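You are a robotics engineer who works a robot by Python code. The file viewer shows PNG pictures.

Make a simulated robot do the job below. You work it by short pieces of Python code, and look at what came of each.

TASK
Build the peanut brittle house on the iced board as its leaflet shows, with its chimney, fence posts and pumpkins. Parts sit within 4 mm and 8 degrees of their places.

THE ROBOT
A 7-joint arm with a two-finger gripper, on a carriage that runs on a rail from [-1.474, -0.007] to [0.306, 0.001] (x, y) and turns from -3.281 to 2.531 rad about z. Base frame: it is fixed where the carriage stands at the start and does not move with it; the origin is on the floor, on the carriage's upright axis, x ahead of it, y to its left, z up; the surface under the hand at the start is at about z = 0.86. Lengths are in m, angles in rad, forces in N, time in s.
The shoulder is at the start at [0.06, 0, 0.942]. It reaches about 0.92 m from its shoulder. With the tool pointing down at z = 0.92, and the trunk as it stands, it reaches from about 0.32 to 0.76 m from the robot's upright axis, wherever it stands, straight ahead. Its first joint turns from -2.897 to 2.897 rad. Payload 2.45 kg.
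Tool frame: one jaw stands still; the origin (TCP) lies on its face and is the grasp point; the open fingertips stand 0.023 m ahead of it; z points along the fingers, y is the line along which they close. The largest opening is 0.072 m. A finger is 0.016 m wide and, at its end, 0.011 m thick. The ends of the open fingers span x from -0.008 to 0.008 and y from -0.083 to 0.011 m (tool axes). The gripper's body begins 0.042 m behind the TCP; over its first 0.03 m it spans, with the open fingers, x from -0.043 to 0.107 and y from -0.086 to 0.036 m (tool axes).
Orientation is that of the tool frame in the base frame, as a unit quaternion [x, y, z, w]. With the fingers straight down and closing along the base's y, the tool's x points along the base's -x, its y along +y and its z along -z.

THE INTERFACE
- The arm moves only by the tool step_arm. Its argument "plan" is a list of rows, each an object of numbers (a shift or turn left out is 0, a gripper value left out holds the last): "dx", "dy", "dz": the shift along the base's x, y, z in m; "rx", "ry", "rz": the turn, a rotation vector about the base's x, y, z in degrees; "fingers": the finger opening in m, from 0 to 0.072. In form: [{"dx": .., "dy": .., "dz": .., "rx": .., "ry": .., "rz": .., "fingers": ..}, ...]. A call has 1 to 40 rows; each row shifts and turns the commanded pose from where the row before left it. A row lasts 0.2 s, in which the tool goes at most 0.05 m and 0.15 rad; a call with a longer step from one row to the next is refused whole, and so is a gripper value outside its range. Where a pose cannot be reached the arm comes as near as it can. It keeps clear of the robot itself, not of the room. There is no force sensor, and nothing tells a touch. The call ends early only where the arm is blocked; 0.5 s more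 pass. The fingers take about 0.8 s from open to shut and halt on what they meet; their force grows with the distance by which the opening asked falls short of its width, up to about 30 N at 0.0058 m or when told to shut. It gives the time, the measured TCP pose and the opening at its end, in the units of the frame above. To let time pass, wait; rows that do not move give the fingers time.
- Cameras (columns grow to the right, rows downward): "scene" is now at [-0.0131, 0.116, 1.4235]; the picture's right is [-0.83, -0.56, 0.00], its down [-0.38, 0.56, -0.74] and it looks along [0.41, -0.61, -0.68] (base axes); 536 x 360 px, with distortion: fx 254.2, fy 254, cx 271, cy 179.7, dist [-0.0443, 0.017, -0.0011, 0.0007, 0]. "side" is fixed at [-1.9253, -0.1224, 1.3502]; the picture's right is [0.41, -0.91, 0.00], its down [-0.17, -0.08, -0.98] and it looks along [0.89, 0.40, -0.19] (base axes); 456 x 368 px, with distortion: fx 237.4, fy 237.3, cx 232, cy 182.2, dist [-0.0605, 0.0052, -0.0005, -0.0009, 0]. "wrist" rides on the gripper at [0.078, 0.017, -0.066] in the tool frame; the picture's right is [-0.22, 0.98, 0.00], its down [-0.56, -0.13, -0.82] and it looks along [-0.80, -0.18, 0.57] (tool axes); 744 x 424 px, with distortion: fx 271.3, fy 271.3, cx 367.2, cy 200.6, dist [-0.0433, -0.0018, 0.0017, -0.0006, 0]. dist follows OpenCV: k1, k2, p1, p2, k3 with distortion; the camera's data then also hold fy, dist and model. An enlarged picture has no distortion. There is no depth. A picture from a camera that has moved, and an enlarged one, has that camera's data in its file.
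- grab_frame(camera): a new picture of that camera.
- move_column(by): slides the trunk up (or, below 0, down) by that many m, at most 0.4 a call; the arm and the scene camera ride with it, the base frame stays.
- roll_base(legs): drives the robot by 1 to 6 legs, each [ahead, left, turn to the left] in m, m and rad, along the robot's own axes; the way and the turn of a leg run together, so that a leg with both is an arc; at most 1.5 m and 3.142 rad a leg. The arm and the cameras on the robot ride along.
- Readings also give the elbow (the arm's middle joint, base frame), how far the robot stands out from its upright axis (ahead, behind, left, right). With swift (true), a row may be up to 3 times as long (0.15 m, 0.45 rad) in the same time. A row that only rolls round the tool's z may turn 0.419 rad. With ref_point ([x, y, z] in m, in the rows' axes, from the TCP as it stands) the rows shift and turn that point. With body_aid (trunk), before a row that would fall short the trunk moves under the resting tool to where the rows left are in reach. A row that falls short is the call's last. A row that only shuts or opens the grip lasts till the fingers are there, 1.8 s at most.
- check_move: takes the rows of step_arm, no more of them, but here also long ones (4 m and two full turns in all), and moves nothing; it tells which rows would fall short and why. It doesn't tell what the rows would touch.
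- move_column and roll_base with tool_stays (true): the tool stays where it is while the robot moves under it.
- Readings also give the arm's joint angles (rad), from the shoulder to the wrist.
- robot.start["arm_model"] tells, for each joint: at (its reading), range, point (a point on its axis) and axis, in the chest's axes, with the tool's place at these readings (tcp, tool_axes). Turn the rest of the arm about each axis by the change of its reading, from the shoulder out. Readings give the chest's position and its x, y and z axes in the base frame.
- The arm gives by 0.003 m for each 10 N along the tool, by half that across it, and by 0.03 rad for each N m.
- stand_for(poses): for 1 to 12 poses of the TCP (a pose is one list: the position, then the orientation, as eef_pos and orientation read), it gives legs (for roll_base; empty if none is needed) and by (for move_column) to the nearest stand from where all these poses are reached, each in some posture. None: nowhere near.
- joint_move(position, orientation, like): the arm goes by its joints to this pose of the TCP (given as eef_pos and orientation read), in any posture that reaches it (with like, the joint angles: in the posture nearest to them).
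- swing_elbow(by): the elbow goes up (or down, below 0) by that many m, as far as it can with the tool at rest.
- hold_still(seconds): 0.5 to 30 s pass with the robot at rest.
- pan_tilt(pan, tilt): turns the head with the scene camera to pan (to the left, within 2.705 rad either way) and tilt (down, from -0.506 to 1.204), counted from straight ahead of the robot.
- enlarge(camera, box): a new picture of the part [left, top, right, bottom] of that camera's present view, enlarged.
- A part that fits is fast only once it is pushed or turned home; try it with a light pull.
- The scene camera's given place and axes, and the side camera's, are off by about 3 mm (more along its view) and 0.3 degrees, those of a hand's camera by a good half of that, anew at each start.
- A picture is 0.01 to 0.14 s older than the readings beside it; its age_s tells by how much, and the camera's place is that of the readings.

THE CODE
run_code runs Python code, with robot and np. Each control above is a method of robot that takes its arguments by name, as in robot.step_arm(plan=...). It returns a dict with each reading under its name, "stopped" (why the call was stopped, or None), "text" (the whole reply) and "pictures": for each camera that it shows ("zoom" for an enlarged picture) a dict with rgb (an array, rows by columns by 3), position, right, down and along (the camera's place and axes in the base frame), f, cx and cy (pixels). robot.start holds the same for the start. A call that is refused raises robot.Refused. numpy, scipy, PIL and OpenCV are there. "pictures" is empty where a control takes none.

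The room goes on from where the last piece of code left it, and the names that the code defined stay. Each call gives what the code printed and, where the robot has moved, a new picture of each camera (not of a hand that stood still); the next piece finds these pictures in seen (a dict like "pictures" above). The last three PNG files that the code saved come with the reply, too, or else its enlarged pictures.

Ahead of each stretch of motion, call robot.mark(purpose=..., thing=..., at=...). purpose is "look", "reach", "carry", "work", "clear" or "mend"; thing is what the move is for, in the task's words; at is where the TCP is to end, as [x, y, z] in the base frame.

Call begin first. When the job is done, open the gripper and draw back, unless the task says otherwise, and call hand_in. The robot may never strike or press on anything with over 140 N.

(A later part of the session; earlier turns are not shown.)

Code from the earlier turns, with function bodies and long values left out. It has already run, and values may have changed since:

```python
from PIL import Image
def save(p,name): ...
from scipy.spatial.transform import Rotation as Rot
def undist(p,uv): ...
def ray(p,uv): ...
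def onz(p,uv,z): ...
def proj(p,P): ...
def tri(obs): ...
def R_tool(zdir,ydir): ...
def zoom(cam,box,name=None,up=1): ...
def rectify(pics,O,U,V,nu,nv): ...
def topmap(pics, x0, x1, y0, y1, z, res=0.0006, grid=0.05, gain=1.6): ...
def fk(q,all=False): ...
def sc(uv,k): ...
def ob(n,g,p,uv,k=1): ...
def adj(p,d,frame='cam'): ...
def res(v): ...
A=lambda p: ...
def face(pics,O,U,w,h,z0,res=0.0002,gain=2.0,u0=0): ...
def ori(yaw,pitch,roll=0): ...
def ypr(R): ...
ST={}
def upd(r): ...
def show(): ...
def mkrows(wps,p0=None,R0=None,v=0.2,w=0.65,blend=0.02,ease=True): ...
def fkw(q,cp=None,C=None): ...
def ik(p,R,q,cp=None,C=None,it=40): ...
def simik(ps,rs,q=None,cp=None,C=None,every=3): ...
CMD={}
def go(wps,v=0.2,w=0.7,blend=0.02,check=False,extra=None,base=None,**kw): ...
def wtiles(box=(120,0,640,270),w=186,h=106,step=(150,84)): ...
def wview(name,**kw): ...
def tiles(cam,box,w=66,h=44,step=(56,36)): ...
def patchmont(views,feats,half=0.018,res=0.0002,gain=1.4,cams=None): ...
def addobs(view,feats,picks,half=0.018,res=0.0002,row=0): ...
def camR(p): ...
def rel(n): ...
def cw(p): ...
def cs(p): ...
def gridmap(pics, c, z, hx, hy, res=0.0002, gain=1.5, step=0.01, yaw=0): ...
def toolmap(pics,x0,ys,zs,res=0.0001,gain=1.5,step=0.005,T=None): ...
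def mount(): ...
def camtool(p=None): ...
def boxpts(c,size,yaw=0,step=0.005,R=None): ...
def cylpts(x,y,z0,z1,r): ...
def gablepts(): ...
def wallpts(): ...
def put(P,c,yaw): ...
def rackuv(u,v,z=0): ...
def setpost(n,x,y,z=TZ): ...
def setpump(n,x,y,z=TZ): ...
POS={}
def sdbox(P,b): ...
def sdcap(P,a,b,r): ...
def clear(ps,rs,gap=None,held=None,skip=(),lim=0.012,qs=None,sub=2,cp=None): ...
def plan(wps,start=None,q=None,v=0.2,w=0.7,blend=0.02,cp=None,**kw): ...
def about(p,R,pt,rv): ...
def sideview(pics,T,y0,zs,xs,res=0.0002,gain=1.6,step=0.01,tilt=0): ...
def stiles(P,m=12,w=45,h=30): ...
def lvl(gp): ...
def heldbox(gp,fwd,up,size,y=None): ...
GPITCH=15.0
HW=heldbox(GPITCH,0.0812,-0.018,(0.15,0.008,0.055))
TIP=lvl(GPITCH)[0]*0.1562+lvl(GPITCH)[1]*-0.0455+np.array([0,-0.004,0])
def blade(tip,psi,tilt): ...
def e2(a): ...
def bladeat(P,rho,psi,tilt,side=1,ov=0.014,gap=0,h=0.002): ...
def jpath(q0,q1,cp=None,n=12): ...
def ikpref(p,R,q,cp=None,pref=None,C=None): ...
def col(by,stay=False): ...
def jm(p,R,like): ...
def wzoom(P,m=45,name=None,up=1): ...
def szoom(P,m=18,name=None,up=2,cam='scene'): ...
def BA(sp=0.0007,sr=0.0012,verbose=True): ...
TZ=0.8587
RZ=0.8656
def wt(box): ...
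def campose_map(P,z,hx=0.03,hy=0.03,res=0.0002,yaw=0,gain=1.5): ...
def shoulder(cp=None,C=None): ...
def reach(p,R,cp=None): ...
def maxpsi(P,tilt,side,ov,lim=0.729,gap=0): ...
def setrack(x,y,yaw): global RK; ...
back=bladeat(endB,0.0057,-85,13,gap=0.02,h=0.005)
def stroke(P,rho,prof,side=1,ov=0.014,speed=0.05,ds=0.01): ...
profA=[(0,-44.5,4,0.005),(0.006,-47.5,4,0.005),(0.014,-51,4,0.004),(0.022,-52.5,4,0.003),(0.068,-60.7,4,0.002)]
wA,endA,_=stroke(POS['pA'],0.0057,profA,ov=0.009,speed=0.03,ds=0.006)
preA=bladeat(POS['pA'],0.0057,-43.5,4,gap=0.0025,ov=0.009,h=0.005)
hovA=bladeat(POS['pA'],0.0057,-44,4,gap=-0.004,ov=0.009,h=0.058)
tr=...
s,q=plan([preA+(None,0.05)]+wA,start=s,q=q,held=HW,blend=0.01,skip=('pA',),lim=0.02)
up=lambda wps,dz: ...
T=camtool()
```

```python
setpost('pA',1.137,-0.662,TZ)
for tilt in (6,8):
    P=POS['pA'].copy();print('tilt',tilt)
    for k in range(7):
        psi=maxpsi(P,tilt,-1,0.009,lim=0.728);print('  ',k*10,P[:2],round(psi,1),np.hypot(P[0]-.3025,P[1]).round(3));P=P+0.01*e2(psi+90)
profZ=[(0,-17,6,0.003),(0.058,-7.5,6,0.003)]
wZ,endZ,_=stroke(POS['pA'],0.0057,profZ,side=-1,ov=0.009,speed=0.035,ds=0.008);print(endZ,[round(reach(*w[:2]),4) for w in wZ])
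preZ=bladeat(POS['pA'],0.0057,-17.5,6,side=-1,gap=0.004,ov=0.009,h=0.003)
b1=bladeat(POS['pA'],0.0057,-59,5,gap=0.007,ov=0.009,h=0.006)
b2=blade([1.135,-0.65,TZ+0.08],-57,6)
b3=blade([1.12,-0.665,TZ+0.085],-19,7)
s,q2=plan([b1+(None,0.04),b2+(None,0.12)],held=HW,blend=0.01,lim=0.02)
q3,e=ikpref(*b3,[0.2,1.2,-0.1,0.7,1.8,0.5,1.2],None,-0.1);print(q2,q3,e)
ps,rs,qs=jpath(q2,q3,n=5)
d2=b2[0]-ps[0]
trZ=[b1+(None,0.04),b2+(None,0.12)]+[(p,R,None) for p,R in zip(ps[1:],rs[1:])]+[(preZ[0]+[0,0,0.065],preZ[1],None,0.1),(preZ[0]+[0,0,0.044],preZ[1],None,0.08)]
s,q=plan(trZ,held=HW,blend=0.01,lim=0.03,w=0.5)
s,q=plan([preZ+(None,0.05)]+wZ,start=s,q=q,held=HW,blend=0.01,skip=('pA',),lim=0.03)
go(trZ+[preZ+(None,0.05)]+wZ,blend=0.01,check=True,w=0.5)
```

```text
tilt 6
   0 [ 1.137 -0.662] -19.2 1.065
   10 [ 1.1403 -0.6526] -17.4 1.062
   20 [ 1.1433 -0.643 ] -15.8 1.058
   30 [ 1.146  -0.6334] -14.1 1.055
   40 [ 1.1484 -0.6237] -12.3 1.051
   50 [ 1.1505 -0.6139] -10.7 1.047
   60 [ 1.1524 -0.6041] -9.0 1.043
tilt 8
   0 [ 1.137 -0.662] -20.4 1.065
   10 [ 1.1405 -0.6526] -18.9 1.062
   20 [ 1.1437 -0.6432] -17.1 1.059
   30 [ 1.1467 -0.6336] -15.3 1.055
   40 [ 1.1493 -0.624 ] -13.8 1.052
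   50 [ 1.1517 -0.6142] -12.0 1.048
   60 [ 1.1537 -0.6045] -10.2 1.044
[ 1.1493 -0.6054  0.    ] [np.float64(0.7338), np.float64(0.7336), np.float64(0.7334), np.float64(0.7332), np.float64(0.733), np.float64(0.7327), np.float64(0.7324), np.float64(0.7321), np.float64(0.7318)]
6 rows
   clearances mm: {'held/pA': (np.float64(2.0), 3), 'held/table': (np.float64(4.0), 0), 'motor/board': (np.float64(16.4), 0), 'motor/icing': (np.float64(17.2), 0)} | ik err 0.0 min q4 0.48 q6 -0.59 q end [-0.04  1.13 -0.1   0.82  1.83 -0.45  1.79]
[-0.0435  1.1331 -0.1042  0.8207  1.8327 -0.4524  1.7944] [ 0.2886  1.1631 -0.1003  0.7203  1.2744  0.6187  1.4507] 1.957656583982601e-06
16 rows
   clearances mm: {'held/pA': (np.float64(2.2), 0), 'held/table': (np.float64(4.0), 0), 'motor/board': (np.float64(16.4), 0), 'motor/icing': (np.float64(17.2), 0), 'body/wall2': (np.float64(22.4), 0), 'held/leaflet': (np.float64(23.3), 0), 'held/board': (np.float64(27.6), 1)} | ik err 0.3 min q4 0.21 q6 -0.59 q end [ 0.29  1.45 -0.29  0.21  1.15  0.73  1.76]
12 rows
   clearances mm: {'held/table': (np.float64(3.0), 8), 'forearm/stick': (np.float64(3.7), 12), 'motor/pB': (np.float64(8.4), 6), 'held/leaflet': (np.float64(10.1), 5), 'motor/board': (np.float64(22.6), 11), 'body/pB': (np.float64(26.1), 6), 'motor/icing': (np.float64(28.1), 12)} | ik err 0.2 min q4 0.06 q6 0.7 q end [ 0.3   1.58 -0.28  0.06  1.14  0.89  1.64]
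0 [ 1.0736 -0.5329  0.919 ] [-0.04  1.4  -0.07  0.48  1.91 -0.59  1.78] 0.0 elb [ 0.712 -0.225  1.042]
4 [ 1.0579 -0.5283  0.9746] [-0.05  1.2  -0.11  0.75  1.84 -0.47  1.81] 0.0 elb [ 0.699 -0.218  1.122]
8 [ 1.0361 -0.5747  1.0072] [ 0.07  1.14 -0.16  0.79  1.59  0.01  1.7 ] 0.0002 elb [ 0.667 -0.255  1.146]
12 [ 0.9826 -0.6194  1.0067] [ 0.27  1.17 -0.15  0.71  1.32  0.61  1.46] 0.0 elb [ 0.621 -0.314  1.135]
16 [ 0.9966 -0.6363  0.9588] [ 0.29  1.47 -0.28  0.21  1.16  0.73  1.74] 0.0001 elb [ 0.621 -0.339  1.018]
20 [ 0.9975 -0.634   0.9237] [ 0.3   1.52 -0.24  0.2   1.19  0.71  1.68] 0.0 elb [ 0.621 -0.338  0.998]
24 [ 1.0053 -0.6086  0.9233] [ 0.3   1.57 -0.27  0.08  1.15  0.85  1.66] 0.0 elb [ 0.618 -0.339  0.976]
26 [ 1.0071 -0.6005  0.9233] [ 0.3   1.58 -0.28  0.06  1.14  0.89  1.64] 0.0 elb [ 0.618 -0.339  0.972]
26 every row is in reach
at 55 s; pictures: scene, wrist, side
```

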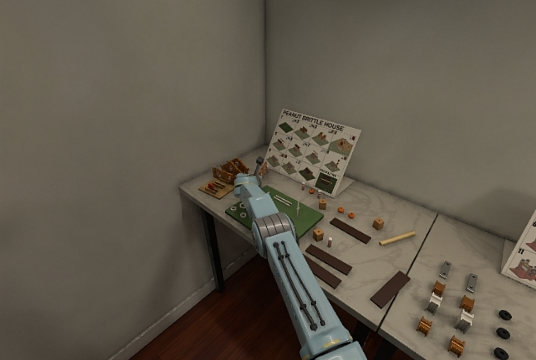

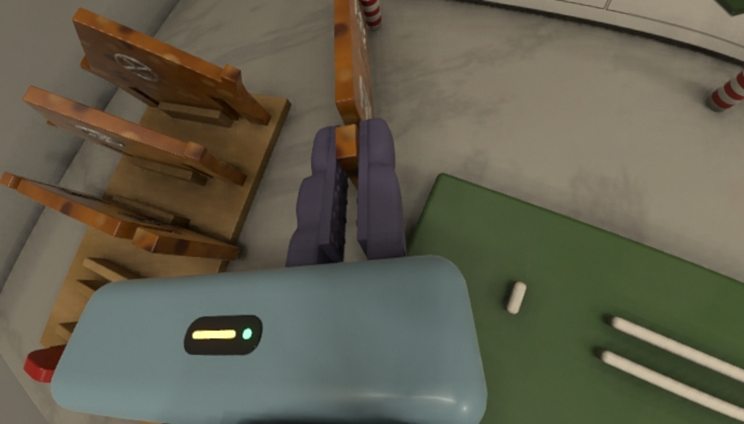

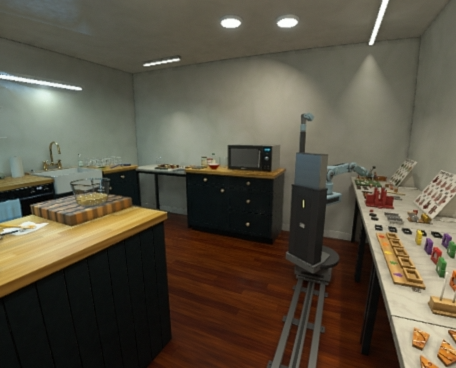

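```python
def zigplan(tilt,L,cp=None,verbose=True):
    p0=maxpsi(POS['pA'],tilt,-1,0.009,lim=0.7265,gap=0.004)
    Pe=POS['pA']+L*e2(p0+94);p1=maxpsi(Pe,tilt,-1,0.009,lim=0.7265)
    wZ,endZ,_=stroke(POS['pA'],0.0057,[(0,p0+0.5,tilt,0.003),(L,p1,tilt,0.003)],side=-1,ov=0.009,speed=0.035,ds=0.008)
    preZ=bladeat(POS['pA'],0.0057,p0,tilt,side=-1,gap=0.004,ov=0.009,h=0.003);print(tilt,p0,p1,endZ)
    b3=blade([1.12,-0.665,TZ+0.075],p0-1,tilt)
    q3,e=ikpref(*b3,[0.2,1.2,-0.1,0.7,1.8,0.5,1.2],None,-0.1)
    ps,rs,qs=jpath(q2,q3,n=5)
    trZ=[b1+(None,0.04),b2+(None,0.12)]+[(p,R,None) for p,R in zip(ps[1:],rs[1:])]+[(preZ[0]+[0,0,0.062],preZ[1],None,0.1),(preZ[0]+[0,0,0.044],preZ[1],None,0.08)]
    s,q=plan(trZ,held=HW,blend=0.01,lim=0.03,w=0.5)
    s,q=plan([preZ+(None,0.05)]+wZ,start=s,q=q,held=HW,blend=0.01,skip=('pA',),lim=0.035)
    return trZ,preZ,wZ,endZ
b1=bladeat(POS['pA'],0.0057,-59,5,gap=0.009,ov=0.009,h=0.006);b2=blade([1.15,-0.645,TZ+0.075],-56,7)
s,q2=plan([b1+(None,0.04),b2+(None,0.12)],held=HW,blend=0.01,lim=0.02)
for tilt in (10,12,14): zigplan(tilt,0.048)
```

```text
6 rows
   clearances mm: {'held/pA': (np.float64(2.2), 0), 'held/table': (np.float64(4.0), 0), 'motor/board': (np.float64(16.4), 0), 'motor/icing': (np.float64(17.2), 0)} | ik err 0.0 min q4 0.48 q6 -0.59 q end [-0.02  1.18 -0.01  0.72  1.92 -0.5   1.64]
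10 -23.40880277946588 -14.542552835059794 [ 1.1524 -0.6166  0.    ]
14 rows
   clearances mm: {'held/pA': (np.float64(2.2), 0), 'held/table': (np.float64(4.0), 0), 'motor/board': (np.float64(16.4), 0), 'motor/icing': (np.float64(17.2), 0), 'body/wall2': (np.float64(22.4), 0), 'held/leaflet': (np.float64(23.3), 0), 'held/board': (np.float64(28.3), 0)} | ik err 0.0 min q4 0.47 q6 -0.59 q end [ 0.22  1.31 -0.29  0.48  1.15  0.59  1.82]
11 rows
   clearances mm: {'held/table': (np.float64(3.0), 8), 'held/leaflet': (np.float64(9.4), 5), 'forearm/stick': (np.float64(15.2), 11), 'held/board': (np.float64(29.5), 11), 'motor/pB': (np.float64(32.5), 6), 'motor/icing': (np.float64(33.7), 11), 'wrist/stick': (np.float64(34.5), 11)} | ik err 0.0 min q4 0.48 q6 0.54 q end [ 0.23  1.35 -0.16  0.51  1.2   0.67  1.55]
12 -25.65880277946588 -17.013018355577103 [ 1.1543 -0.6173  0.    ]
14 rows
   clearances mm: {'held/pA': (np.float64(2.2), 0), 'held/table': (np.float64(4.0), 0), 'motor/board': (np.float64(16.4), 0), 'motor/icing': (np.float64(17.2), 0), 'body/wall2': (np.float64(22.4), 0), 'held/leaflet': (np.float64(23.3), 0), 'held/board': (np.float64(28.3), 0)} | ik err 0.0 min q4 0.46 q6 -0.59 q end [ 0.18  1.31 -0.39  0.46  1.11  0.6   1.96]
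11 rows
   clearances mm: {'held/table': (np.float64(3.0), 9), 'held/leaflet': (np.float64(9.1), 5), 'forearm/stick': (np.float64(21.5), 8), 'held/board': (np.float64(27.9), 11)} | ik err 0.0 min q4 0.46 q6 0.54 q end [ 0.2   1.33 -0.24  0.52  1.18  0.64  1.66]
14 -28.65880277946588 -19.980226720522374 [ 1.1566 -0.6182  0.    ]
14 rows
   clearances mm: {'held/pA': (np.float64(2.2), 0), 'held/table': (np.float64(4.0), 0), 'motor/board': (np.float64(16.4), 0), 'motor/icing': (np.float64(17.2), 0), 'body/wall2': (np.float64(22.4), 0), 'held/leaflet': (np.float64(23.3), 0), 'held/board': (np.float64(28.3), 0)} | ik err 0.0 min q4 0.44 q6 -0.59 q end [ 0.14  1.31 -0.51  0.45  1.07  0.61  2.13]
11 rows
   clearances mm: {'held/table': (np.float64(3.0), 7), 'held/leaflet': (np.float64(9.1), 5), 'held/board': (np.float64(27.8), 11), 'forearm/stick': (np.float64(29.3), 6)} | ik err 0.0 min q4 0.45 q6 0.53 q end [ 0.15  1.33 -0.34  0.51  1.15  0.62  1.81]
at 55 s; pictures: none, as the robot has not moved
```

```python
trZ,preZ,wZ,endZ=zigplan(12,0.05)
robot.mark(purpose='work',thing='farthest fence post, pushed nearer with the held wall',at=[float(x) for x in wZ[-1][0]])
r=go(trZ,blend=0.01,w=0.5)
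p=wzoom([POS['pA']+[0,0.0,0]],55,'a.png');szoom([[0.9,-0.55,0.94]],22,'c.png',cam='side')
T=camtool();print('tip',T[0]+T[1].apply(TIP),'cmd',CMD['p']+CMD['R'].apply(TIP))
szoom([POS['pA']+[0.0,0.0,0.02]],18,'b.png')
```

```text
12 -25.65880277946588 -16.65129782508827 [ 1.1548 -0.6153  0.    ]
14 rows
   clearances mm: {'held/pA': (np.float64(2.2), 0), 'held/table': (np.float64(4.0), 0), 'motor/board': (np.float64(16.4), 0), 'motor/icing': (np.float64(17.2), 0), 'body/wall2': (np.float64(22.4), 0), 'held/leaflet': (np.float64(23.3), 0), 'held/board': (np.float64(28.3), 0)} | ik err 0.0 min q4 0.46 q6 -0.59 q end [ 0.18  1.31 -0.39  0.46  1.11  0.6   1.96]
11 rows
   clearances mm: {'held/table': (np.float64(3.0), 9), 'held/leaflet': (np.float64(8.8), 5), 'forearm/stick': (np.float64(21.5), 8), 'held/board': (np.float64(27.1), 11)} | ik err 0.0 min q4 0.46 q6 0.54 q end [ 0.2   1.33 -0.24  0.52  1.18  0.65  1.66]
t 58.3 p [ 1.0083 -0.6186  0.9834] ypr [-25.61  27.05   0.15] gap 0.0079 q [ 0.182  1.309 -0.398  0.456  1.108  0.604  1.974] chest z 1.0119 stopped None
   rows 14 err mm [0.  1.2 0.7] deg [ 0.14 -0.01 -0.02]
tip [ 1.1389 -0.6777  0.9054] cmd [ 1.1392 -0.6782  0.9057]
at 58 s; pictures: scene, wrist, side, a.png, c.png, b.png
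```

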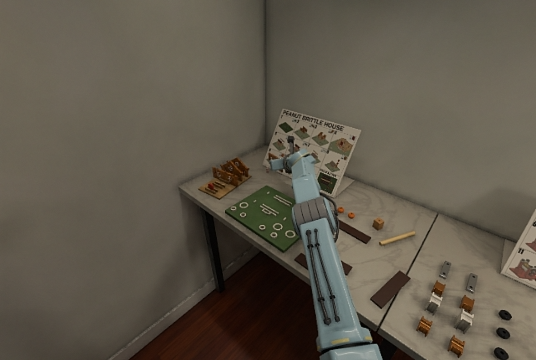

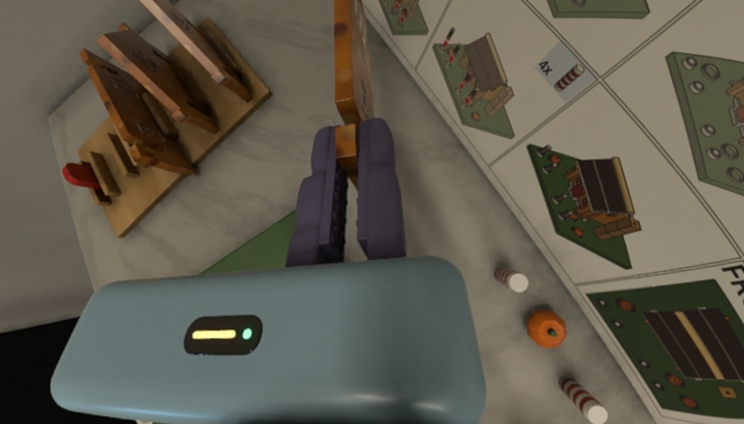

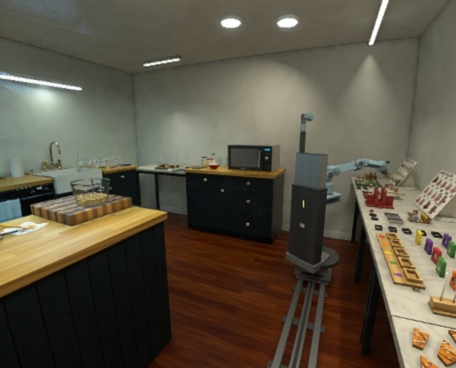

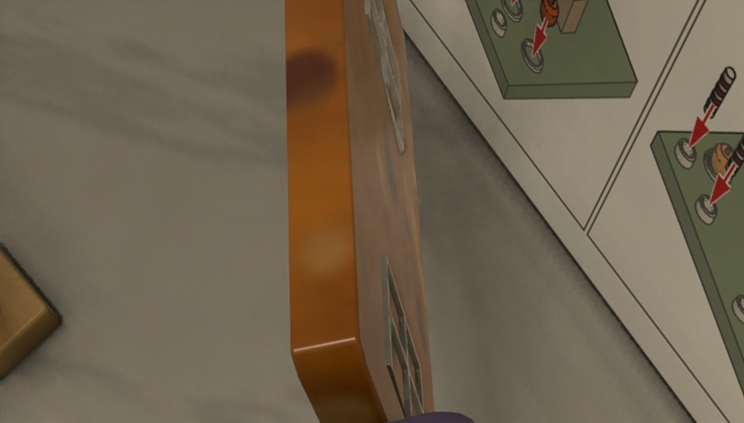

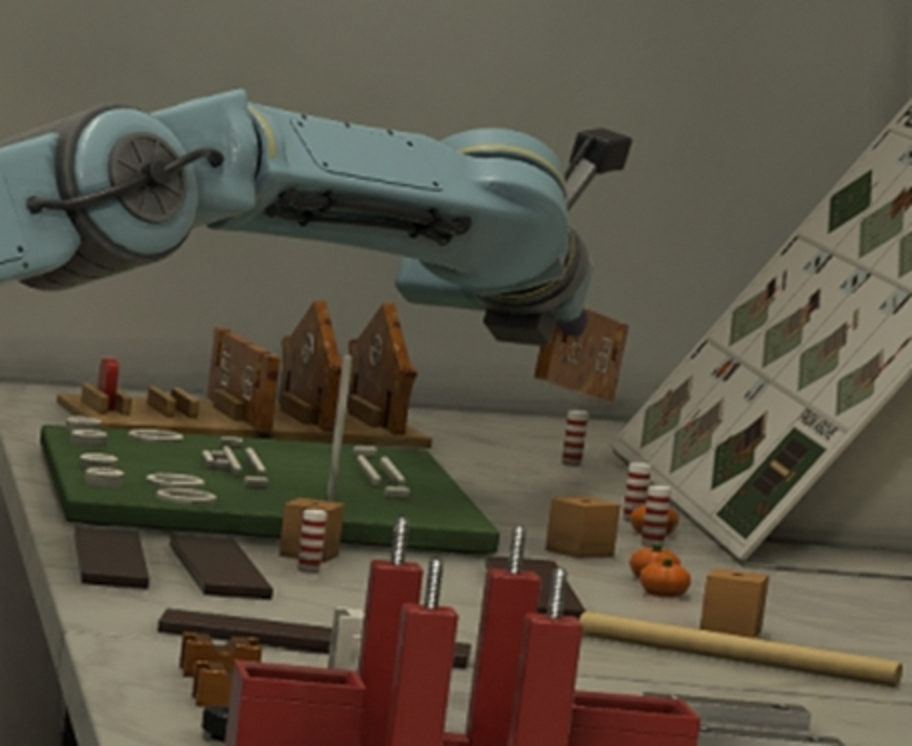

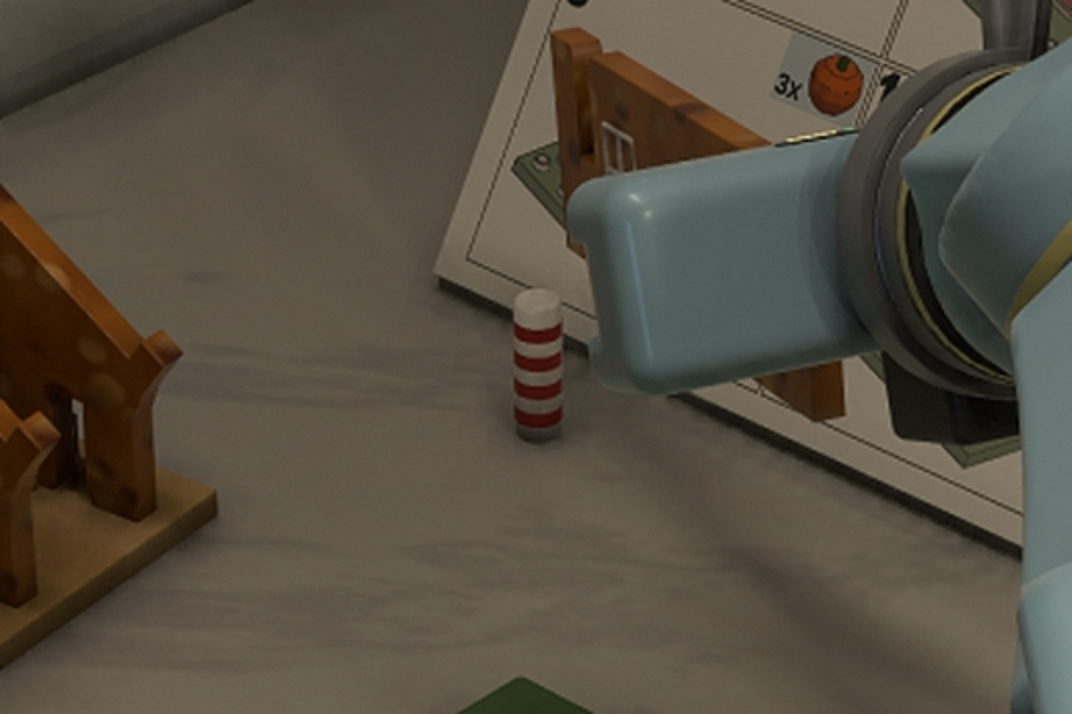

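```python
p=szoom([POS['pA']+[0.0,0.0,0.02]],18)
pa=onz(p,sc((538,300),2),TZ+0.038)[0];print(pa,POS['pA'])
assert np.linalg.norm(pa[:2]-POS['pA'][:2])<0.003
wZ[0]=wZ[0][:3]+(0.02,)
r=go([preZ+(None,0.05)]+wZ,blend=0.008)
T=camtool();print('tip',T[0]+T[1].apply(TIP),'cmd',CMD['p']+CMD['R'].apply(TIP))
szoom([[1.0,-0.58,0.92]],18,'c.png',cam='side');p=szoom([endZ+[0.0,0.0,TZ+0.02]],18,'b.png')
```

```text
[ 1.1356 -0.6595  0.8967] [ 1.137  -0.662   0.8587]
t 60.8 p [ 1.0218 -0.5904  0.9396] ypr [-16.63  27.13   0.09] gap 0.0079 q [ 0.197  1.34  -0.243  0.501  1.159  0.658  1.684] chest z 1.0119 stopped None
   rows 11 err mm [-0.4 -0.4  0.9] deg [ 0.11  0.1  -0.02]
tip [ 1.1601 -0.6275  0.8598] cmd [ 1.1607 -0.6272  0.8617]
at 61 s; pictures: scene, wrist, side, c.png, b.png
```

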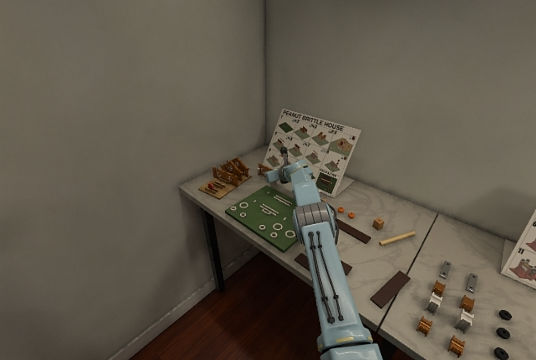

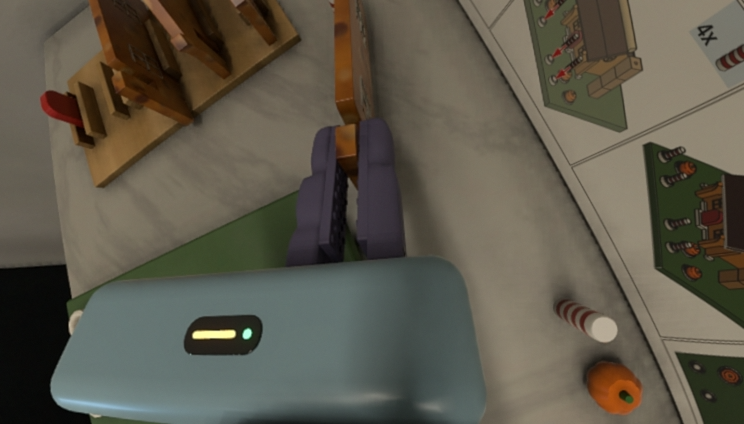

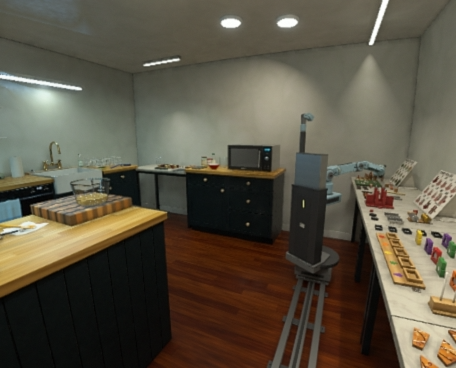

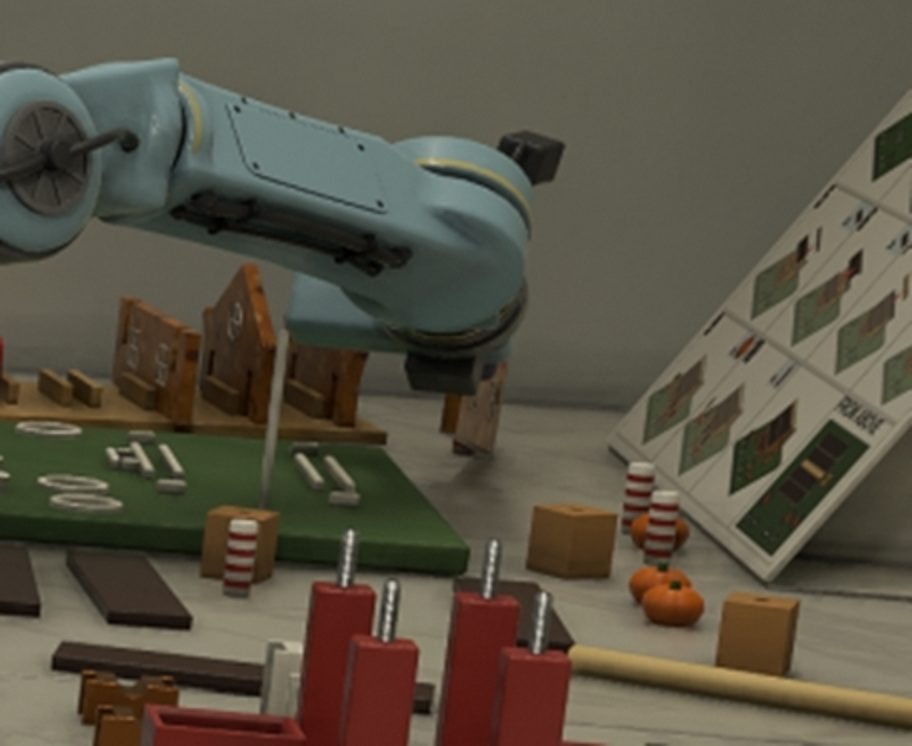

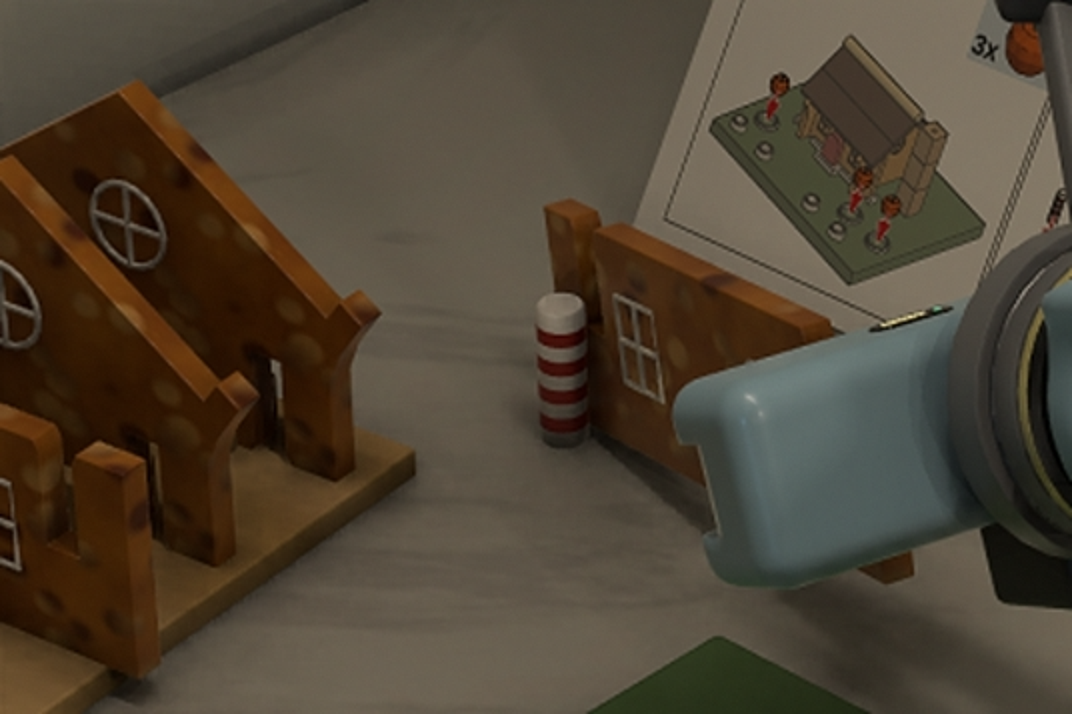

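```python
pa=onz(p,sc((561,303),2),TZ+0.038)[0]+[0.0012,-0.002,0];print(pa,endZ)
setpost('pA',pa[0],pa[1],TZ)
P=POS['pA'].copy();prof=[]
for k in range(21):
    s_=k*0.01;tl=np.interp(s_,[0,0.03,0.075,0.2],[5,6,13,13])
    psi=max(maxpsi(P,tl,1,0.011,lim=0.727),-90.0)
    if k==0: psi=max(psi,-56)
    prof.append((s_,psi,tl,0.003));P=P+0.01*e2(psi-90)
print([(round(a,2),round(b,1)) for a,b,c,d in prof])
wF,endF,_=stroke(POS['pA'],0.0057,prof,ov=0.011,speed=0.045);print(endF,max(reach(*w[:2]) for w in wF))
preF=bladeat(POS['pA'],0.0057,-55,5,gap=0.005,ov=0.011,h=0.003)
b1=bladeat(POS['pA'],0.0057,-17,12,side=-1,gap=0.009,ov=0.009,h=0.006);b2=blade([1.135,-0.64,TZ+0.075],-19,11)
s,q2=plan([b1+(None,0.04),b2+(None,0.12)],held=HW,blend=0.01,lim=0.02)
b3=blade([1.155,-0.615,TZ+0.075],-54,6)
q3,e=ikpref(*b3,[0,1.2,-0.1,0.7,1.8,-0.5,1.7],None,-0.1);print(q2,q3,e)
ps,rs,qs=jpath(q2,q3,n=5)
trF=[b1+(None,0.04),b2+(None,0.12)]+[(p,R,None) for p,R in zip(ps[1:],rs[1:])]+[(preF[0]+[0,0,0.062],preF[1],None,0.1),(preF[0]+[0,0,0.044],preF[1],None,0.08)]
s,q=plan(trF,held=HW,blend=0.01,lim=0.03,w=0.5)
s,q=plan([preF+(None,0.05)]+wF,start=s,q=q,held=HW,blend=0.01,skip=('pA',),lim=0.02)
```

```text
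[ 1.1541 -0.6179  0.8967] [ 1.1548 -0.6153  0.    ]
[(0.0, -56), (0.01, np.float64(-62.9)), (0.02, np.float64(-64.4)), (0.03, np.float64(-66.1)), (0.04, np.float64(-67.2)), (0.05, np.float64(-68.2)), (0.06, np.float64(-69.2)), (0.07, np.float64(-70.2)), (0.08, np.float64(-71.7)), (0.09, np.float64(-73.5)), (0.1, np.float64(-75.5)), (0.11, np.float64(-77.5)), (0.12, np.float64(-79.3)), (0.13, np.float64(-81.3)), (0.14, np.float64(-83.2)), (0.15, np.float64(-85.0)), (0.16, np.float64(-86.9)), (0.17, np.float64(-88.9)), (0.18, -90.0), (0.19, -90.0), (0.2, -90.0)]
[ 0.9625 -0.665   0.    ] 0.7259674793680543
6 rows
   clearances mm: {'held/pA': (np.float64(-2.5), 0), 'held/table': (np.float64(3.0), 0)} | ik err 0.0 min q4 0.46 q6 0.64 q end [ 0.21  1.16 -0.22  0.7   1.19  0.64  1.62]
[ 0.2076  1.1582 -0.2176  0.7042  1.1935  0.6365  1.6236] [-0.0803  1.1105 -0.0998  0.8853  1.7122 -0.4335  1.9027] 1.9072848837492841e-06
15 rows
   clearances mm: {'held/pA': (np.float64(-2.5), 0), 'held/table': (np.float64(3.0), 0), 'held/gable2': (np.float64(19.1), 15), 'forearm/stick': (np.float64(21.6), 0), 'held/board': (np.float64(27.1), 0)} | ik err 0.0 min q4 0.46 q6 -0.47 q end [-0.1   1.23 -0.12  0.73  1.81 -0.47  1.85]
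23 rows
   clearances mm: {'held/table': (np.float64(3.0), 10), 'held/board': (np.float64(10.4), 14), 'held/leaflet': (np.float64(12.9), 22), 'held/icing': (np.float64(14.1), 18), 'held/rack': (np.float64(16.4), 5), 'held/gable2': (np.float64(19.1), 0), 'motor/board': (np.float64(19.4), 6)} | ik err 0.0 min q4 0.52 q6 -1.17 q end [-0.04  1.2  -0.03  0.8   2.21 -1.09  2.05]
at 61 s; pictures: none, as the robot has not moved
```

```python
setpost('pA',1.1548,-0.6157,TZ)
def finalstroke():
    P=POS['pA'].copy();prof=[]
    for k in range(22):
        s_=k*0.01;tl=np.interp(s_,[0,0.03,0.075,0.2],[5,6,13,13])
        psi=max(maxpsi(P,tl,1,0.011,lim=0.727),-90.0);prof.append((s_,psi,tl,0.003));P=P+0.01*e2(psi-90)
    prof[-1]=(0.204,)+prof[-1][1:]
    wF,endF,_=stroke(POS['pA'],0.0057,prof,ov=0.011,speed=0.045);wF[0]=wF[0][:3]+(0.02,)
    return wF,endF,bladeat(POS['pA'],0.0057,-59,5,gap=0.006,ov=0.011,h=0.003)
wF,endF,preF=finalstroke();print(endF)
trF=trF[:-2]+[(preF[0]+[0,0,0.062],preF[1],None,0.1),(preF[0]+[0,0,0.044],preF[1],None,0.08)]
s,q=plan(trF,held=HW,blend=0.01,lim=0.03,w=0.5)
robot.mark(purpose='work',thing='farthest fence post, pushed nearer with the held wall',at=[float(x) for x in wF[-1][0]])
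r=go(trF,blend=0.01,w=0.5)
T=camtool();print('tip',T[0]+T[1].apply(TIP),'cmd',CMD['p']+CMD['R'].apply(TIP))
Image.fromarray(campose_map(POS['pA'],TZ,0.04,0.04)).save('b.png')
```

```text
[ 0.9586 -0.661   0.    ]
15 rows
   clearances mm: {'held/pA': (np.float64(-0.2), 0), 'held/table': (np.float64(3.0), 0), 'held/gable2': (np.float64(13.7), 15), 'forearm/stick': (np.float64(21.6), 0), 'held/board': (np.float64(27.1), 0)} | ik err 0.0 min q4 0.46 q6 -0.64 q end [-0.09  1.29 -0.    0.59  1.91 -0.64  1.75]
t 64.2 p [ 1.0916 -0.4882  0.9638] ypr [-58.79  20.07   0.29] gap 0.0079 q [-0.098  1.29  -0.04   0.59   1.937 -0.621  1.754] chest z 1.0119 stopped None
   rows 15 err mm [-0.8  0.9 -0.8] deg [ 0.2  -0.19  0.12]
tip [ 1.174  -0.6172  0.9041] cmd [ 1.1739 -0.617   0.9057]
at 64 s; pictures: scene, wrist, side, b.png
```

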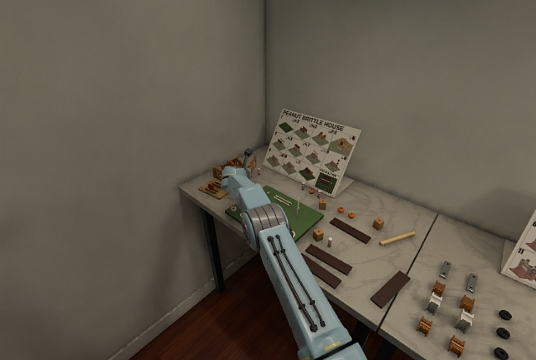

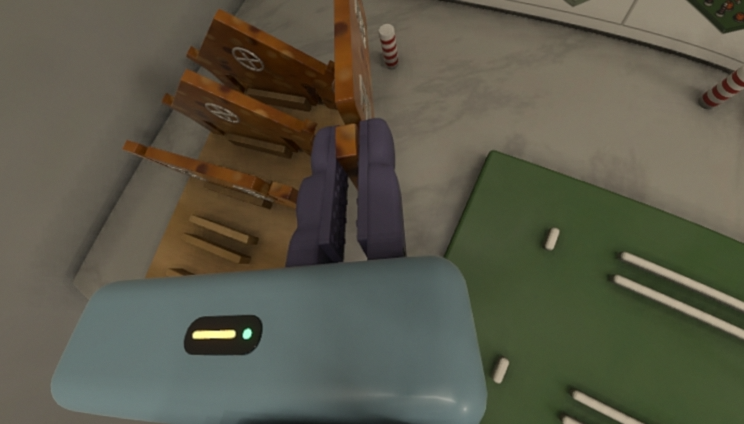

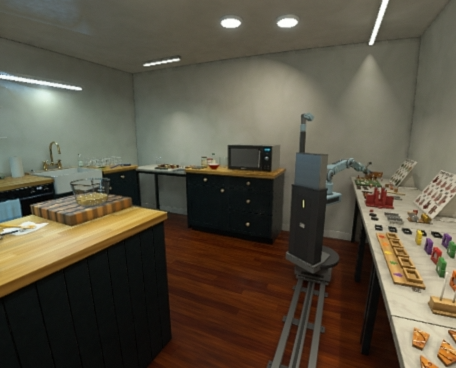

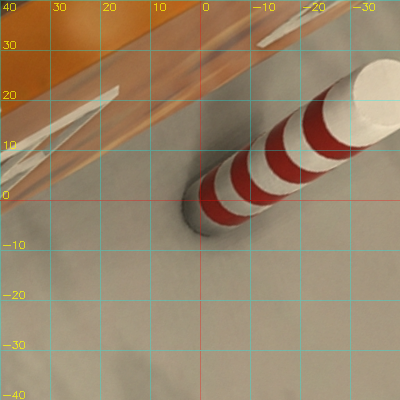

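```python
setpost('pA',1.1535,-0.617,TZ)
wF,endF,preF2=finalstroke();print(endF)
r=go([(preF[0]+[0,0,0.0],preF[1],None,0.06)]+wF,blend=0.01)
T=camtool();print('tip',T[0]+T[1].apply(TIP),'cmd',CMD['p']+CMD['R'].apply(TIP))
Image.fromarray(campose_map(endF+[-0.05,0,0],TZ,0.09,0.04)).save('b.png')
```

```text
[ 0.9572 -0.6618  0.    ]
t 69.1 p [ 0.962  -0.5302  0.9423] ypr [-89.97  28.13   0.13] gap 0.0079 q [-0.028  1.171 -0.009  0.85   2.171 -1.093  2.089] chest z 1.0119 stopped None
   rows 23 err mm [-0.9  0.6  1.1] deg [ 0.13 -0.11 -0.03]
tip [ 0.9663 -0.6714  0.861 ] cmd [ 0.9669 -0.6728  0.8617]
at 69 s; pictures: scene, wrist, side, b.png
```

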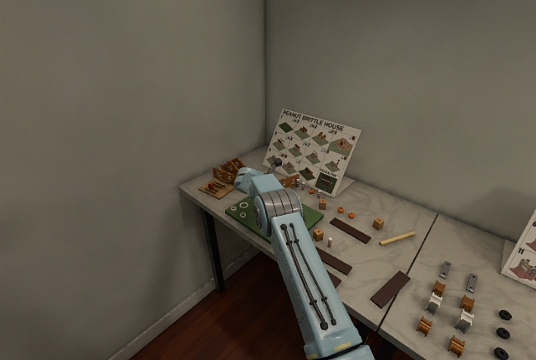

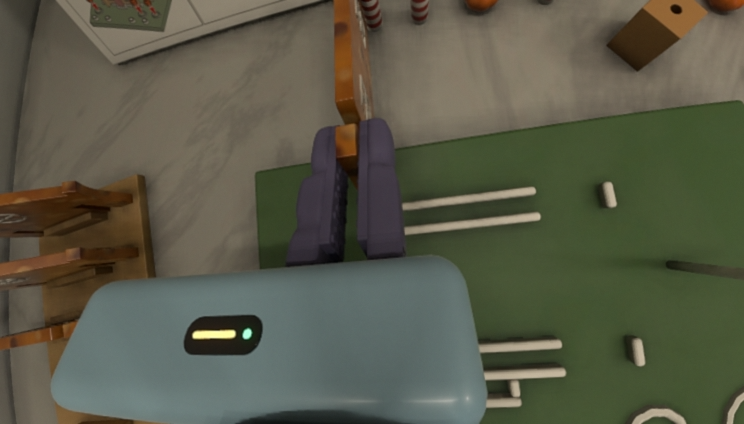

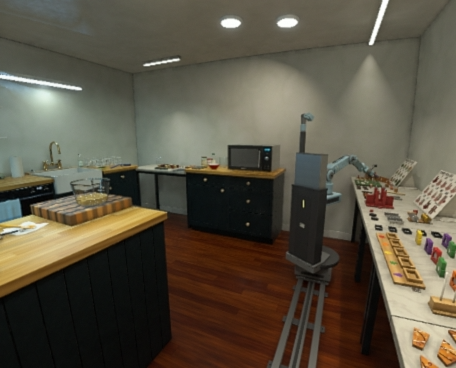

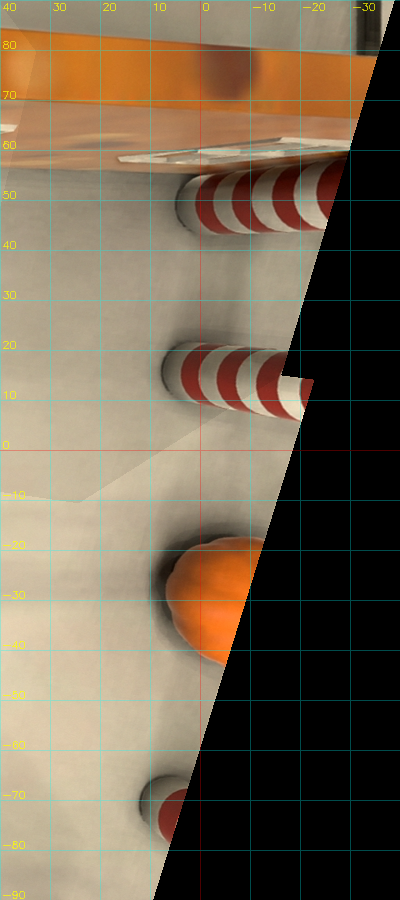

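```python
setpost('pA',0.956,-0.6625,TZ);setpost('pB',0.9225,-0.6605,TZ)
NEAR=lvl(GPITCH)[0]*0.0062+lvl(GPITCH)[1]*-0.0455+np.array([0,-0.004,0])   # near bottom corner of the held wall
def wallpose(near,yaw,tilt=0.0):
    R=ori(yaw,GPITCH+tilt);return np.array(near)-R.apply(NEAR),R
UH=-0.030
ins=wallpose(rackuv(UH,0.0653,RZ+0.0075),RK[2],2.0);print(reach(*ins))
b1=bladeat(POS['pA'],0.0057,-88,13,gap=0.015,ov=0.011,h=0.006);b2=blade([1.0,-0.645,TZ+0.085],-72,12)
s,q2=plan([b1+(None,0.05),b2+(None,0.15)],held=HW,blend=0.01,lim=0.02)
b3=(ins[0]+[-0.04,0,0.105],ori(2,GPITCH+3))
q3,e=ikpref(*b3,[0,1.2,-0.1,0.7,1.5,0.9,1.0],None,-0.15);print(q2,q3,e)
ps,rs,qs=jpath(q2,q3,n=8)
trI=[b1+(None,0.05),b2+(None,0.15)]+[(p,R,None) for p,R in zip(ps[1:],rs[1:])]+[(ins[0]+[-0.012,0,0.07],ins[1],None,0.12),(ins[0]+[0,0,0.03],ins[1],None,0.1),(ins[0]+[0,0,0.013],ins[1],None,0.05)]
s,q=plan(trI,held=HW,blend=0.01,lim=0.03,w=0.6)
go(trI,blend=0.01,w=0.6,check=True)
RK0=RK
def towpose(rk,lift=0.0075,tilt=2.0,uh=None):
    global RK
    k=RK;RK=rk;n=rackuv(UH if uh is None else uh,0.0653,RZ+lift);RK=k;return wallpose(n,rk[2],tilt)
RKT=(1.106,-0.273,-12.0)
ends=towpose(RKT)
s,q=plan([ins+(None,0.03),ends+(None,0.04)],start=s,q=q,held=HW,blend=0.01,lim=0.02,skip=('rack','wall2','gable1','gable2','door'))
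```

```text
0.7294297635692351
6 rows
   clearances mm: {'held/pA': (np.float64(1.2), 0), 'held/table': (np.float64(3.0), 0), 'held/board': (np.float64(11.7), 0), 'held/icing': (np.float64(12.7), 0), 'held/leaflet': (np.float64(16.0), 0)} | ik err 0.0 min q4 0.85 q6 -1.09 q end [-0.01  0.89 -0.03  1.22  1.85 -0.72  2.04]
[-0.0135  0.8903 -0.0271  1.2231  1.8468 -0.7157  2.0422] [ 0.0471  1.0659 -0.1548  0.9268  1.4959  0.8241  1.0832] 3.636667719693946e-05
22 rows
   clearances mm: {'held/pA': (np.float64(1.2), 0), 'held/table': (np.float64(3.0), 0), 'held/rack': (np.float64(4.2), 22), 'held/gable1': (np.float64(5.1), 12), 'held/board': (np.float64(11.7), 0), 'held/icing': (np.float64(12.7), 0), 'held/leaflet': (np.float64(16.0), 0), 'held/gable2': (np.float64(16.2), 10), 'ffix/wall2': (np.float64(24.0), 22), 'motor/board': (np.float64(28.8), 22), 'motor/rings': (np.float64(29.1), 22)} | ik err 0.0 min q4 0.45 q6 -1.09 q end [0.18 1.42 0.42 0.45 0.81 0.75 1.33]
0 [ 0.9629 -0.5308  0.9412] [-0.03  1.17 -0.01  0.85  2.17 -1.09  2.09] 0.0 elb [ 0.695 -0.219  1.134]
4 [ 0.956  -0.5139  1.0061] [-0.02  0.94 -0.03  1.17  1.9  -0.77  2.05] 0.0 elb [ 0.658 -0.204  1.221]
8 [ 1.0121 -0.5028  1.0088] [ 0.08  0.95  0.09  1.13  1.62 -0.3   1.78] 0.0 elb [ 0.643 -0.232  1.218]
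12 [ 1.0579 -0.4736  1.0118] [0.24 1.03 0.37 1.02 1.21 0.08 1.56] 0.0 elb [ 0.626 -0.277  1.19 ]
16 [ 1.082  -0.4364  1.0142] [0.29 1.15 0.51 0.86 0.94 0.53 1.28] 0.0 elb [ 0.629 -0.3    1.148]
20 [ 1.1143 -0.4362  0.9441] [0.18 1.4  0.41 0.46 0.8  0.75 1.34] 0.0 elb [ 0.672 -0.284  1.045]
22 [ 1.1144 -0.4362  0.9318] [0.18 1.42 0.42 0.45 0.81 0.75 1.33] 0.0 elb [ 0.673 -0.284  1.037]
22 every row is in reach
19 rows
   clearances mm: {'elbow/slabs': (np.float64(0.9), 19), 'motor/rings': (np.float64(4.7), 14), 'held/table': (np.float64(9.2), 5), 'motor/board': (np.float64(14.3), 12), 'held/board': (np.float64(15.4), 19), 'motor/icing': (np.float64(17.1), 9), 'elbow/pD': (np.float64(17.7), 17)} | ik err 0.0 min q4 0.45 q6 -0.81 q end [ 0.55  1.79  1.76  1.46  0.68 -0.81  1.11]
at 69 s; pictures: scene, wrist, side
```

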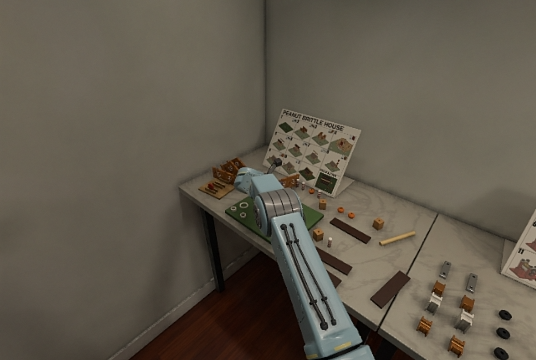

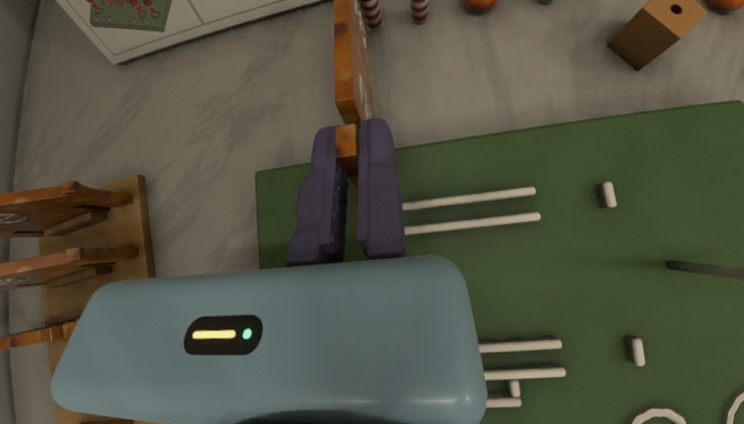

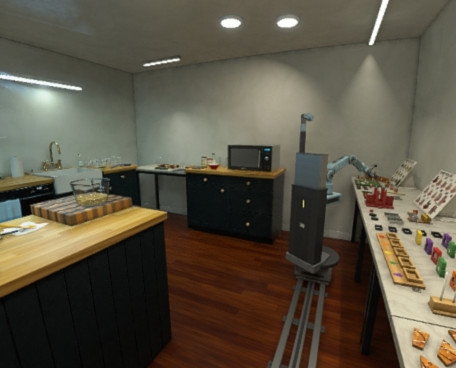

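```python
cp3=ST['cp']+[0,0,-0.08]
b2=blade([1.0,-0.645,TZ+0.10],-72,12)
s,q2=plan([b1+(None,0.05),b2+(None,0.15)],held=HW,blend=0.01,lim=0.0)
for dp in (-4,0,4,8):
    b3=(ins[0]+[-0.02,0,0.122],ori(4,GPITCH+2))
    q3,e=ikpref(*b3,[0,1.2,-0.1,0.7,1.5,0.9,1.0],None,-0.15)
    ps,rs,qs=jpath(q2,q3,n=8)
    rs2=[R*Rot.from_euler('y',-dp*np.sin(np.pi*i/8),degrees=True) for i,R in enumerate(rs)]
    trI=[b1+(None,0.05),b2+(None,0.15)]+[(p,R,None) for p,R in zip(ps[1:-1],rs2[1:-1])]+[b3+(None,),(ins[0]+[0,0,0.113],ins[1],None,0.1)]
    print('dp',dp);s,q=plan(trI,held=HW,blend=0.01,lim=0.025,w=0.6,skip=('board','icing','leaflet','pA'))
    s=(s[0]+[0,0,-0.08],s[1])
    s,q=plan([ins+(None,0.03),ends+(None,0.04)],start=s,q=q,cp=cp3,held=HW,blend=0.01,lim=0.02,skip=('rack','wall2','gable1','gable2','door'))
```

```text
6 rows
   clearances mm: {} | ik err 0.0 min q4 0.85 q6 -1.09 q end [-0.    0.87 -0.01  1.21  1.88 -0.73  2.  ]
dp -4
19 rows
   clearances mm: {'held/table': (np.float64(3.0), 0)} | ik err 0.0 min q4 0.36 q6 -1.09 q end [0.22 1.37 0.89 0.36 0.05 0.77 1.72]
22 rows
   clearances mm: {'motor/rings': (np.float64(4.7), 18), 'held/table': (np.float64(9.2), 8), 'motor/board': (np.float64(14.3), 12), 'held/board': (np.float64(15.4), 22), 'motor/icing': (np.float64(17.1), 13), 'forearm/stick': (np.float64(17.7), 7)} | ik err 0.0 min q4 0.36 q6 -0.49 q end [ 0.48  1.15  1.07  1.46  0.47 -0.49  2.02]
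dp 0
18 rows
   clearances mm: {'held/table': (np.float64(3.0), 0)} | ik err 0.0 min q4 0.36 q6 -1.09 q end [0.12 1.31 0.15 0.36 0.86 0.87 1.52]
22 rows
   clearances mm: {'motor/rings': (np.float64(4.7), 18), 'held/table': (np.float64(9.2), 8), 'motor/board': (np.float64(14.3), 12), 'held/board': (np.float64(15.4), 22), 'motor/icing': (np.float64(17.1), 13)} | ik err 0.0 min q4 0.36 q6 0.21 q end [0.05 0.88 0.21 1.46 2.58 0.52 0.03]
dp 4
19 rows
   clearances mm: {'held/table': (np.float64(3.0), 0), 'held/gable1': (np.float64(18.6), 13)} | ik err 0.0 min q4 0.36 q6 -1.09 q end [ 0.25  1.52  1.88  0.36  2.42 -0.85 -0.72]
22 rows
   clearances mm: {'motor/rings': (np.float64(4.7), 18), 'elbow/board': (np.float64(6.6), 7), 'elbow/c1': (np.float64(6.6), 8), 'elbow/rings': (np.float64(7.3), 6), 'held/table': (np.float64(9.2), 8), 'elbow/slabs': (np.float64(9.9), 7), 'forearm/stick': (np.float64(10.1), 8), 'motor/board': (np.float64(14.3), 12), 'held/board': (np.float64(15.4), 22), 'motor/icing': (np.float64(17.1), 13)} | ik err 0.0 min q4 0.36 q6 -0.85 q end [ 0.1   0.89  0.29  1.46  2.63  0.5  -0.06]
dp 8
19 rows
   clearances mm: {'held/table': (np.float64(3.0), 0), 'held/gable1': (np.float64(12.0), 13), 'held/gable2': (np.float64(22.2), 12)} | ik err 0.0 min q4 0.36 q6 -1.09 q end [ 0.25  1.51  1.83  0.36  2.47 -0.84 -0.73]
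22 rows
   clearances mm: {'motor/rings': (np.float64(4.7), 18), 'held/table': (np.float64(9.2), 8), 'elbow/board': (np.float64(9.4), 6), 'elbow/c1': (np.float64(9.7), 8), 'forearm/stick': (np.float64(9.9), 7), 'elbow/rings': (np.float64(9.9), 6), 'elbow/slabs': (np.float64(13.0), 7), 'motor/board': (np.float64(14.3), 12), 'held/board': (np.float64(15.4), 22), 'motor/icing': (np.float64(17.1), 13)} | ik err 0.0 min q4 0.36 q6 -0.84 q end [ 0.13  0.89  0.34  1.46  2.67  0.49 -0.13]
at 69 s; pictures: none, as the robot has not moved
```

```python
def swing(qa,target,like,pref,dp=0,n=8,cp=None):
    qb,e=ikpref(*target,like,cp,pref);ps,rs,qs=jpath(qa,qb,cp,n=n)
    return [(p,R*Rot.from_euler('y',-dp*np.sin(np.pi*(i+1)/n),degrees=True),None) for i,(p,R) in enumerate(zip(ps[1:-1],rs[1:-1]))]+[tuple(target)+(None,)]
def simend(wps,start=None,q=None,cp=None,**kw):
    p0,R0=(CMD['p'],CMD['R']) if start is None else start
    rows,ps,rs=mkrows(wps,p0,R0,**kw);return np.array(simik(ps,rs,q=q,cp=cp,every=0))
b3=(ins[0]+[-0.035,0.005,0.125],ori(3,GPITCH+2))
for pref in (-0.15,-0.5,-0.8):
    for dp in (-2,-1,0,1,2):
        w_=[b1+(None,0.05),b2+(None,0.15)]+swing(q2,b3,[0,1.2,-0.1,0.7,1.5,0.9,1.0],pref,dp)
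        qs=simend(w_,blend=0.01,w=0.6);print(pref,dp,qs[-1].round(2),'max|q3|',np.abs(qs[:,2]).max().round(2))
```

```text
-0.15 -2 [0.4  1.17 0.86 0.89 0.44 0.39 1.62] max|q3| 0.86
-0.15 -1 [0.37 1.14 0.74 0.89 0.64 0.42 1.49] max|q3| 0.74
-0.15 0 [0.28 1.09 0.47 0.89 0.99 0.54 1.28] max|q3| 0.47
-0.15 1 [ 0.5   1.47  1.66  0.89  2.15 -0.54 -0.29] max|q3| 1.66
-0.15 2 [ 0.5   1.47  1.64  0.89  2.16 -0.53 -0.3 ] max|q3| 1.64
-0.5 -2 [0.41 1.19 0.9  0.89 0.35 0.38 1.68] max|q3| 0.9
-0.5 -1 [0.39 1.16 0.81 0.89 0.52 0.4  1.56] max|q3| 0.81
-0.5 0 [0.34 1.12 0.66 0.89 0.77 0.46 1.41] max|q3| 0.66
-0.5 1 [ 0.5   1.48  1.66  0.89  2.14 -0.54 -0.29] max|q3| 1.66
-0.5 2 [ 0.5   1.47  1.65  0.89  2.15 -0.54 -0.3 ] max|q3| 1.65
-0.8 -2 [0.42 1.2  0.95 0.89 0.25 0.37 1.75] max|q3| 0.95
-0.8 -1 [0.41 1.18 0.88 0.89 0.4  0.38 1.65] max|q3| 0.88
-0.8 0 [0.38 1.15 0.78 0.89 0.58 0.41 1.53] max|q3| 0.78
-0.8 1 [0.31 1.11 0.57 0.89 0.88 0.49 1.34] max|q3| 0.57
-0.8 2 [ 0.5   1.48  1.66  0.89  2.14 -0.54 -0.29] max|q3| 1.66
at 69 s; pictures: none, as the robot has not moved
```

```python
w_=[b1+(None,0.05),b2+(None,0.15)]+swing(q2,b3,[0,1.2,-0.1,0.7,1.5,0.9,1.0],-0.15,-0.7)
plan(w_,held=HW,blend=0.01,lim=0.025,w=0.6)
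robot.mark(purpose='work',thing='rack, drawn within reach by the held wall',at=[float(x) for x in ends[0]])
r=go(w_,blend=0.01,w=0.6); print(r['elbow'])
```

```text
17 rows
   clearances mm: {'held/pA': (np.float64(1.2), 0), 'held/table': (np.float64(3.0), 0), 'held/board': (np.float64(11.7), 0), 'held/icing': (np.float64(12.7), 0), 'held/leaflet': (np.float64(16.0), 0), 'held/gable1': (np.float64(23.3), 13)} | ik err 0.0 min q4 0.84 q6 -1.09 q end [0.35 1.13 0.69 0.89 0.72 0.44 1.44]
t 72.9 p [ 1.0789 -0.4304  1.0444] ypr [ 2.8  16.83  0.09] gap 0.0079 q [0.367 1.138 0.73  0.901 0.674 0.422 1.468] chest z 1.0122 stopped None
   rows 17 err mm [-0.5  0.8  0.6] deg [ 0.09 -0.16 -0.23]
[0.6076, -0.3114, 1.1567]
at 73 s; pictures: scene, wrist, side
```

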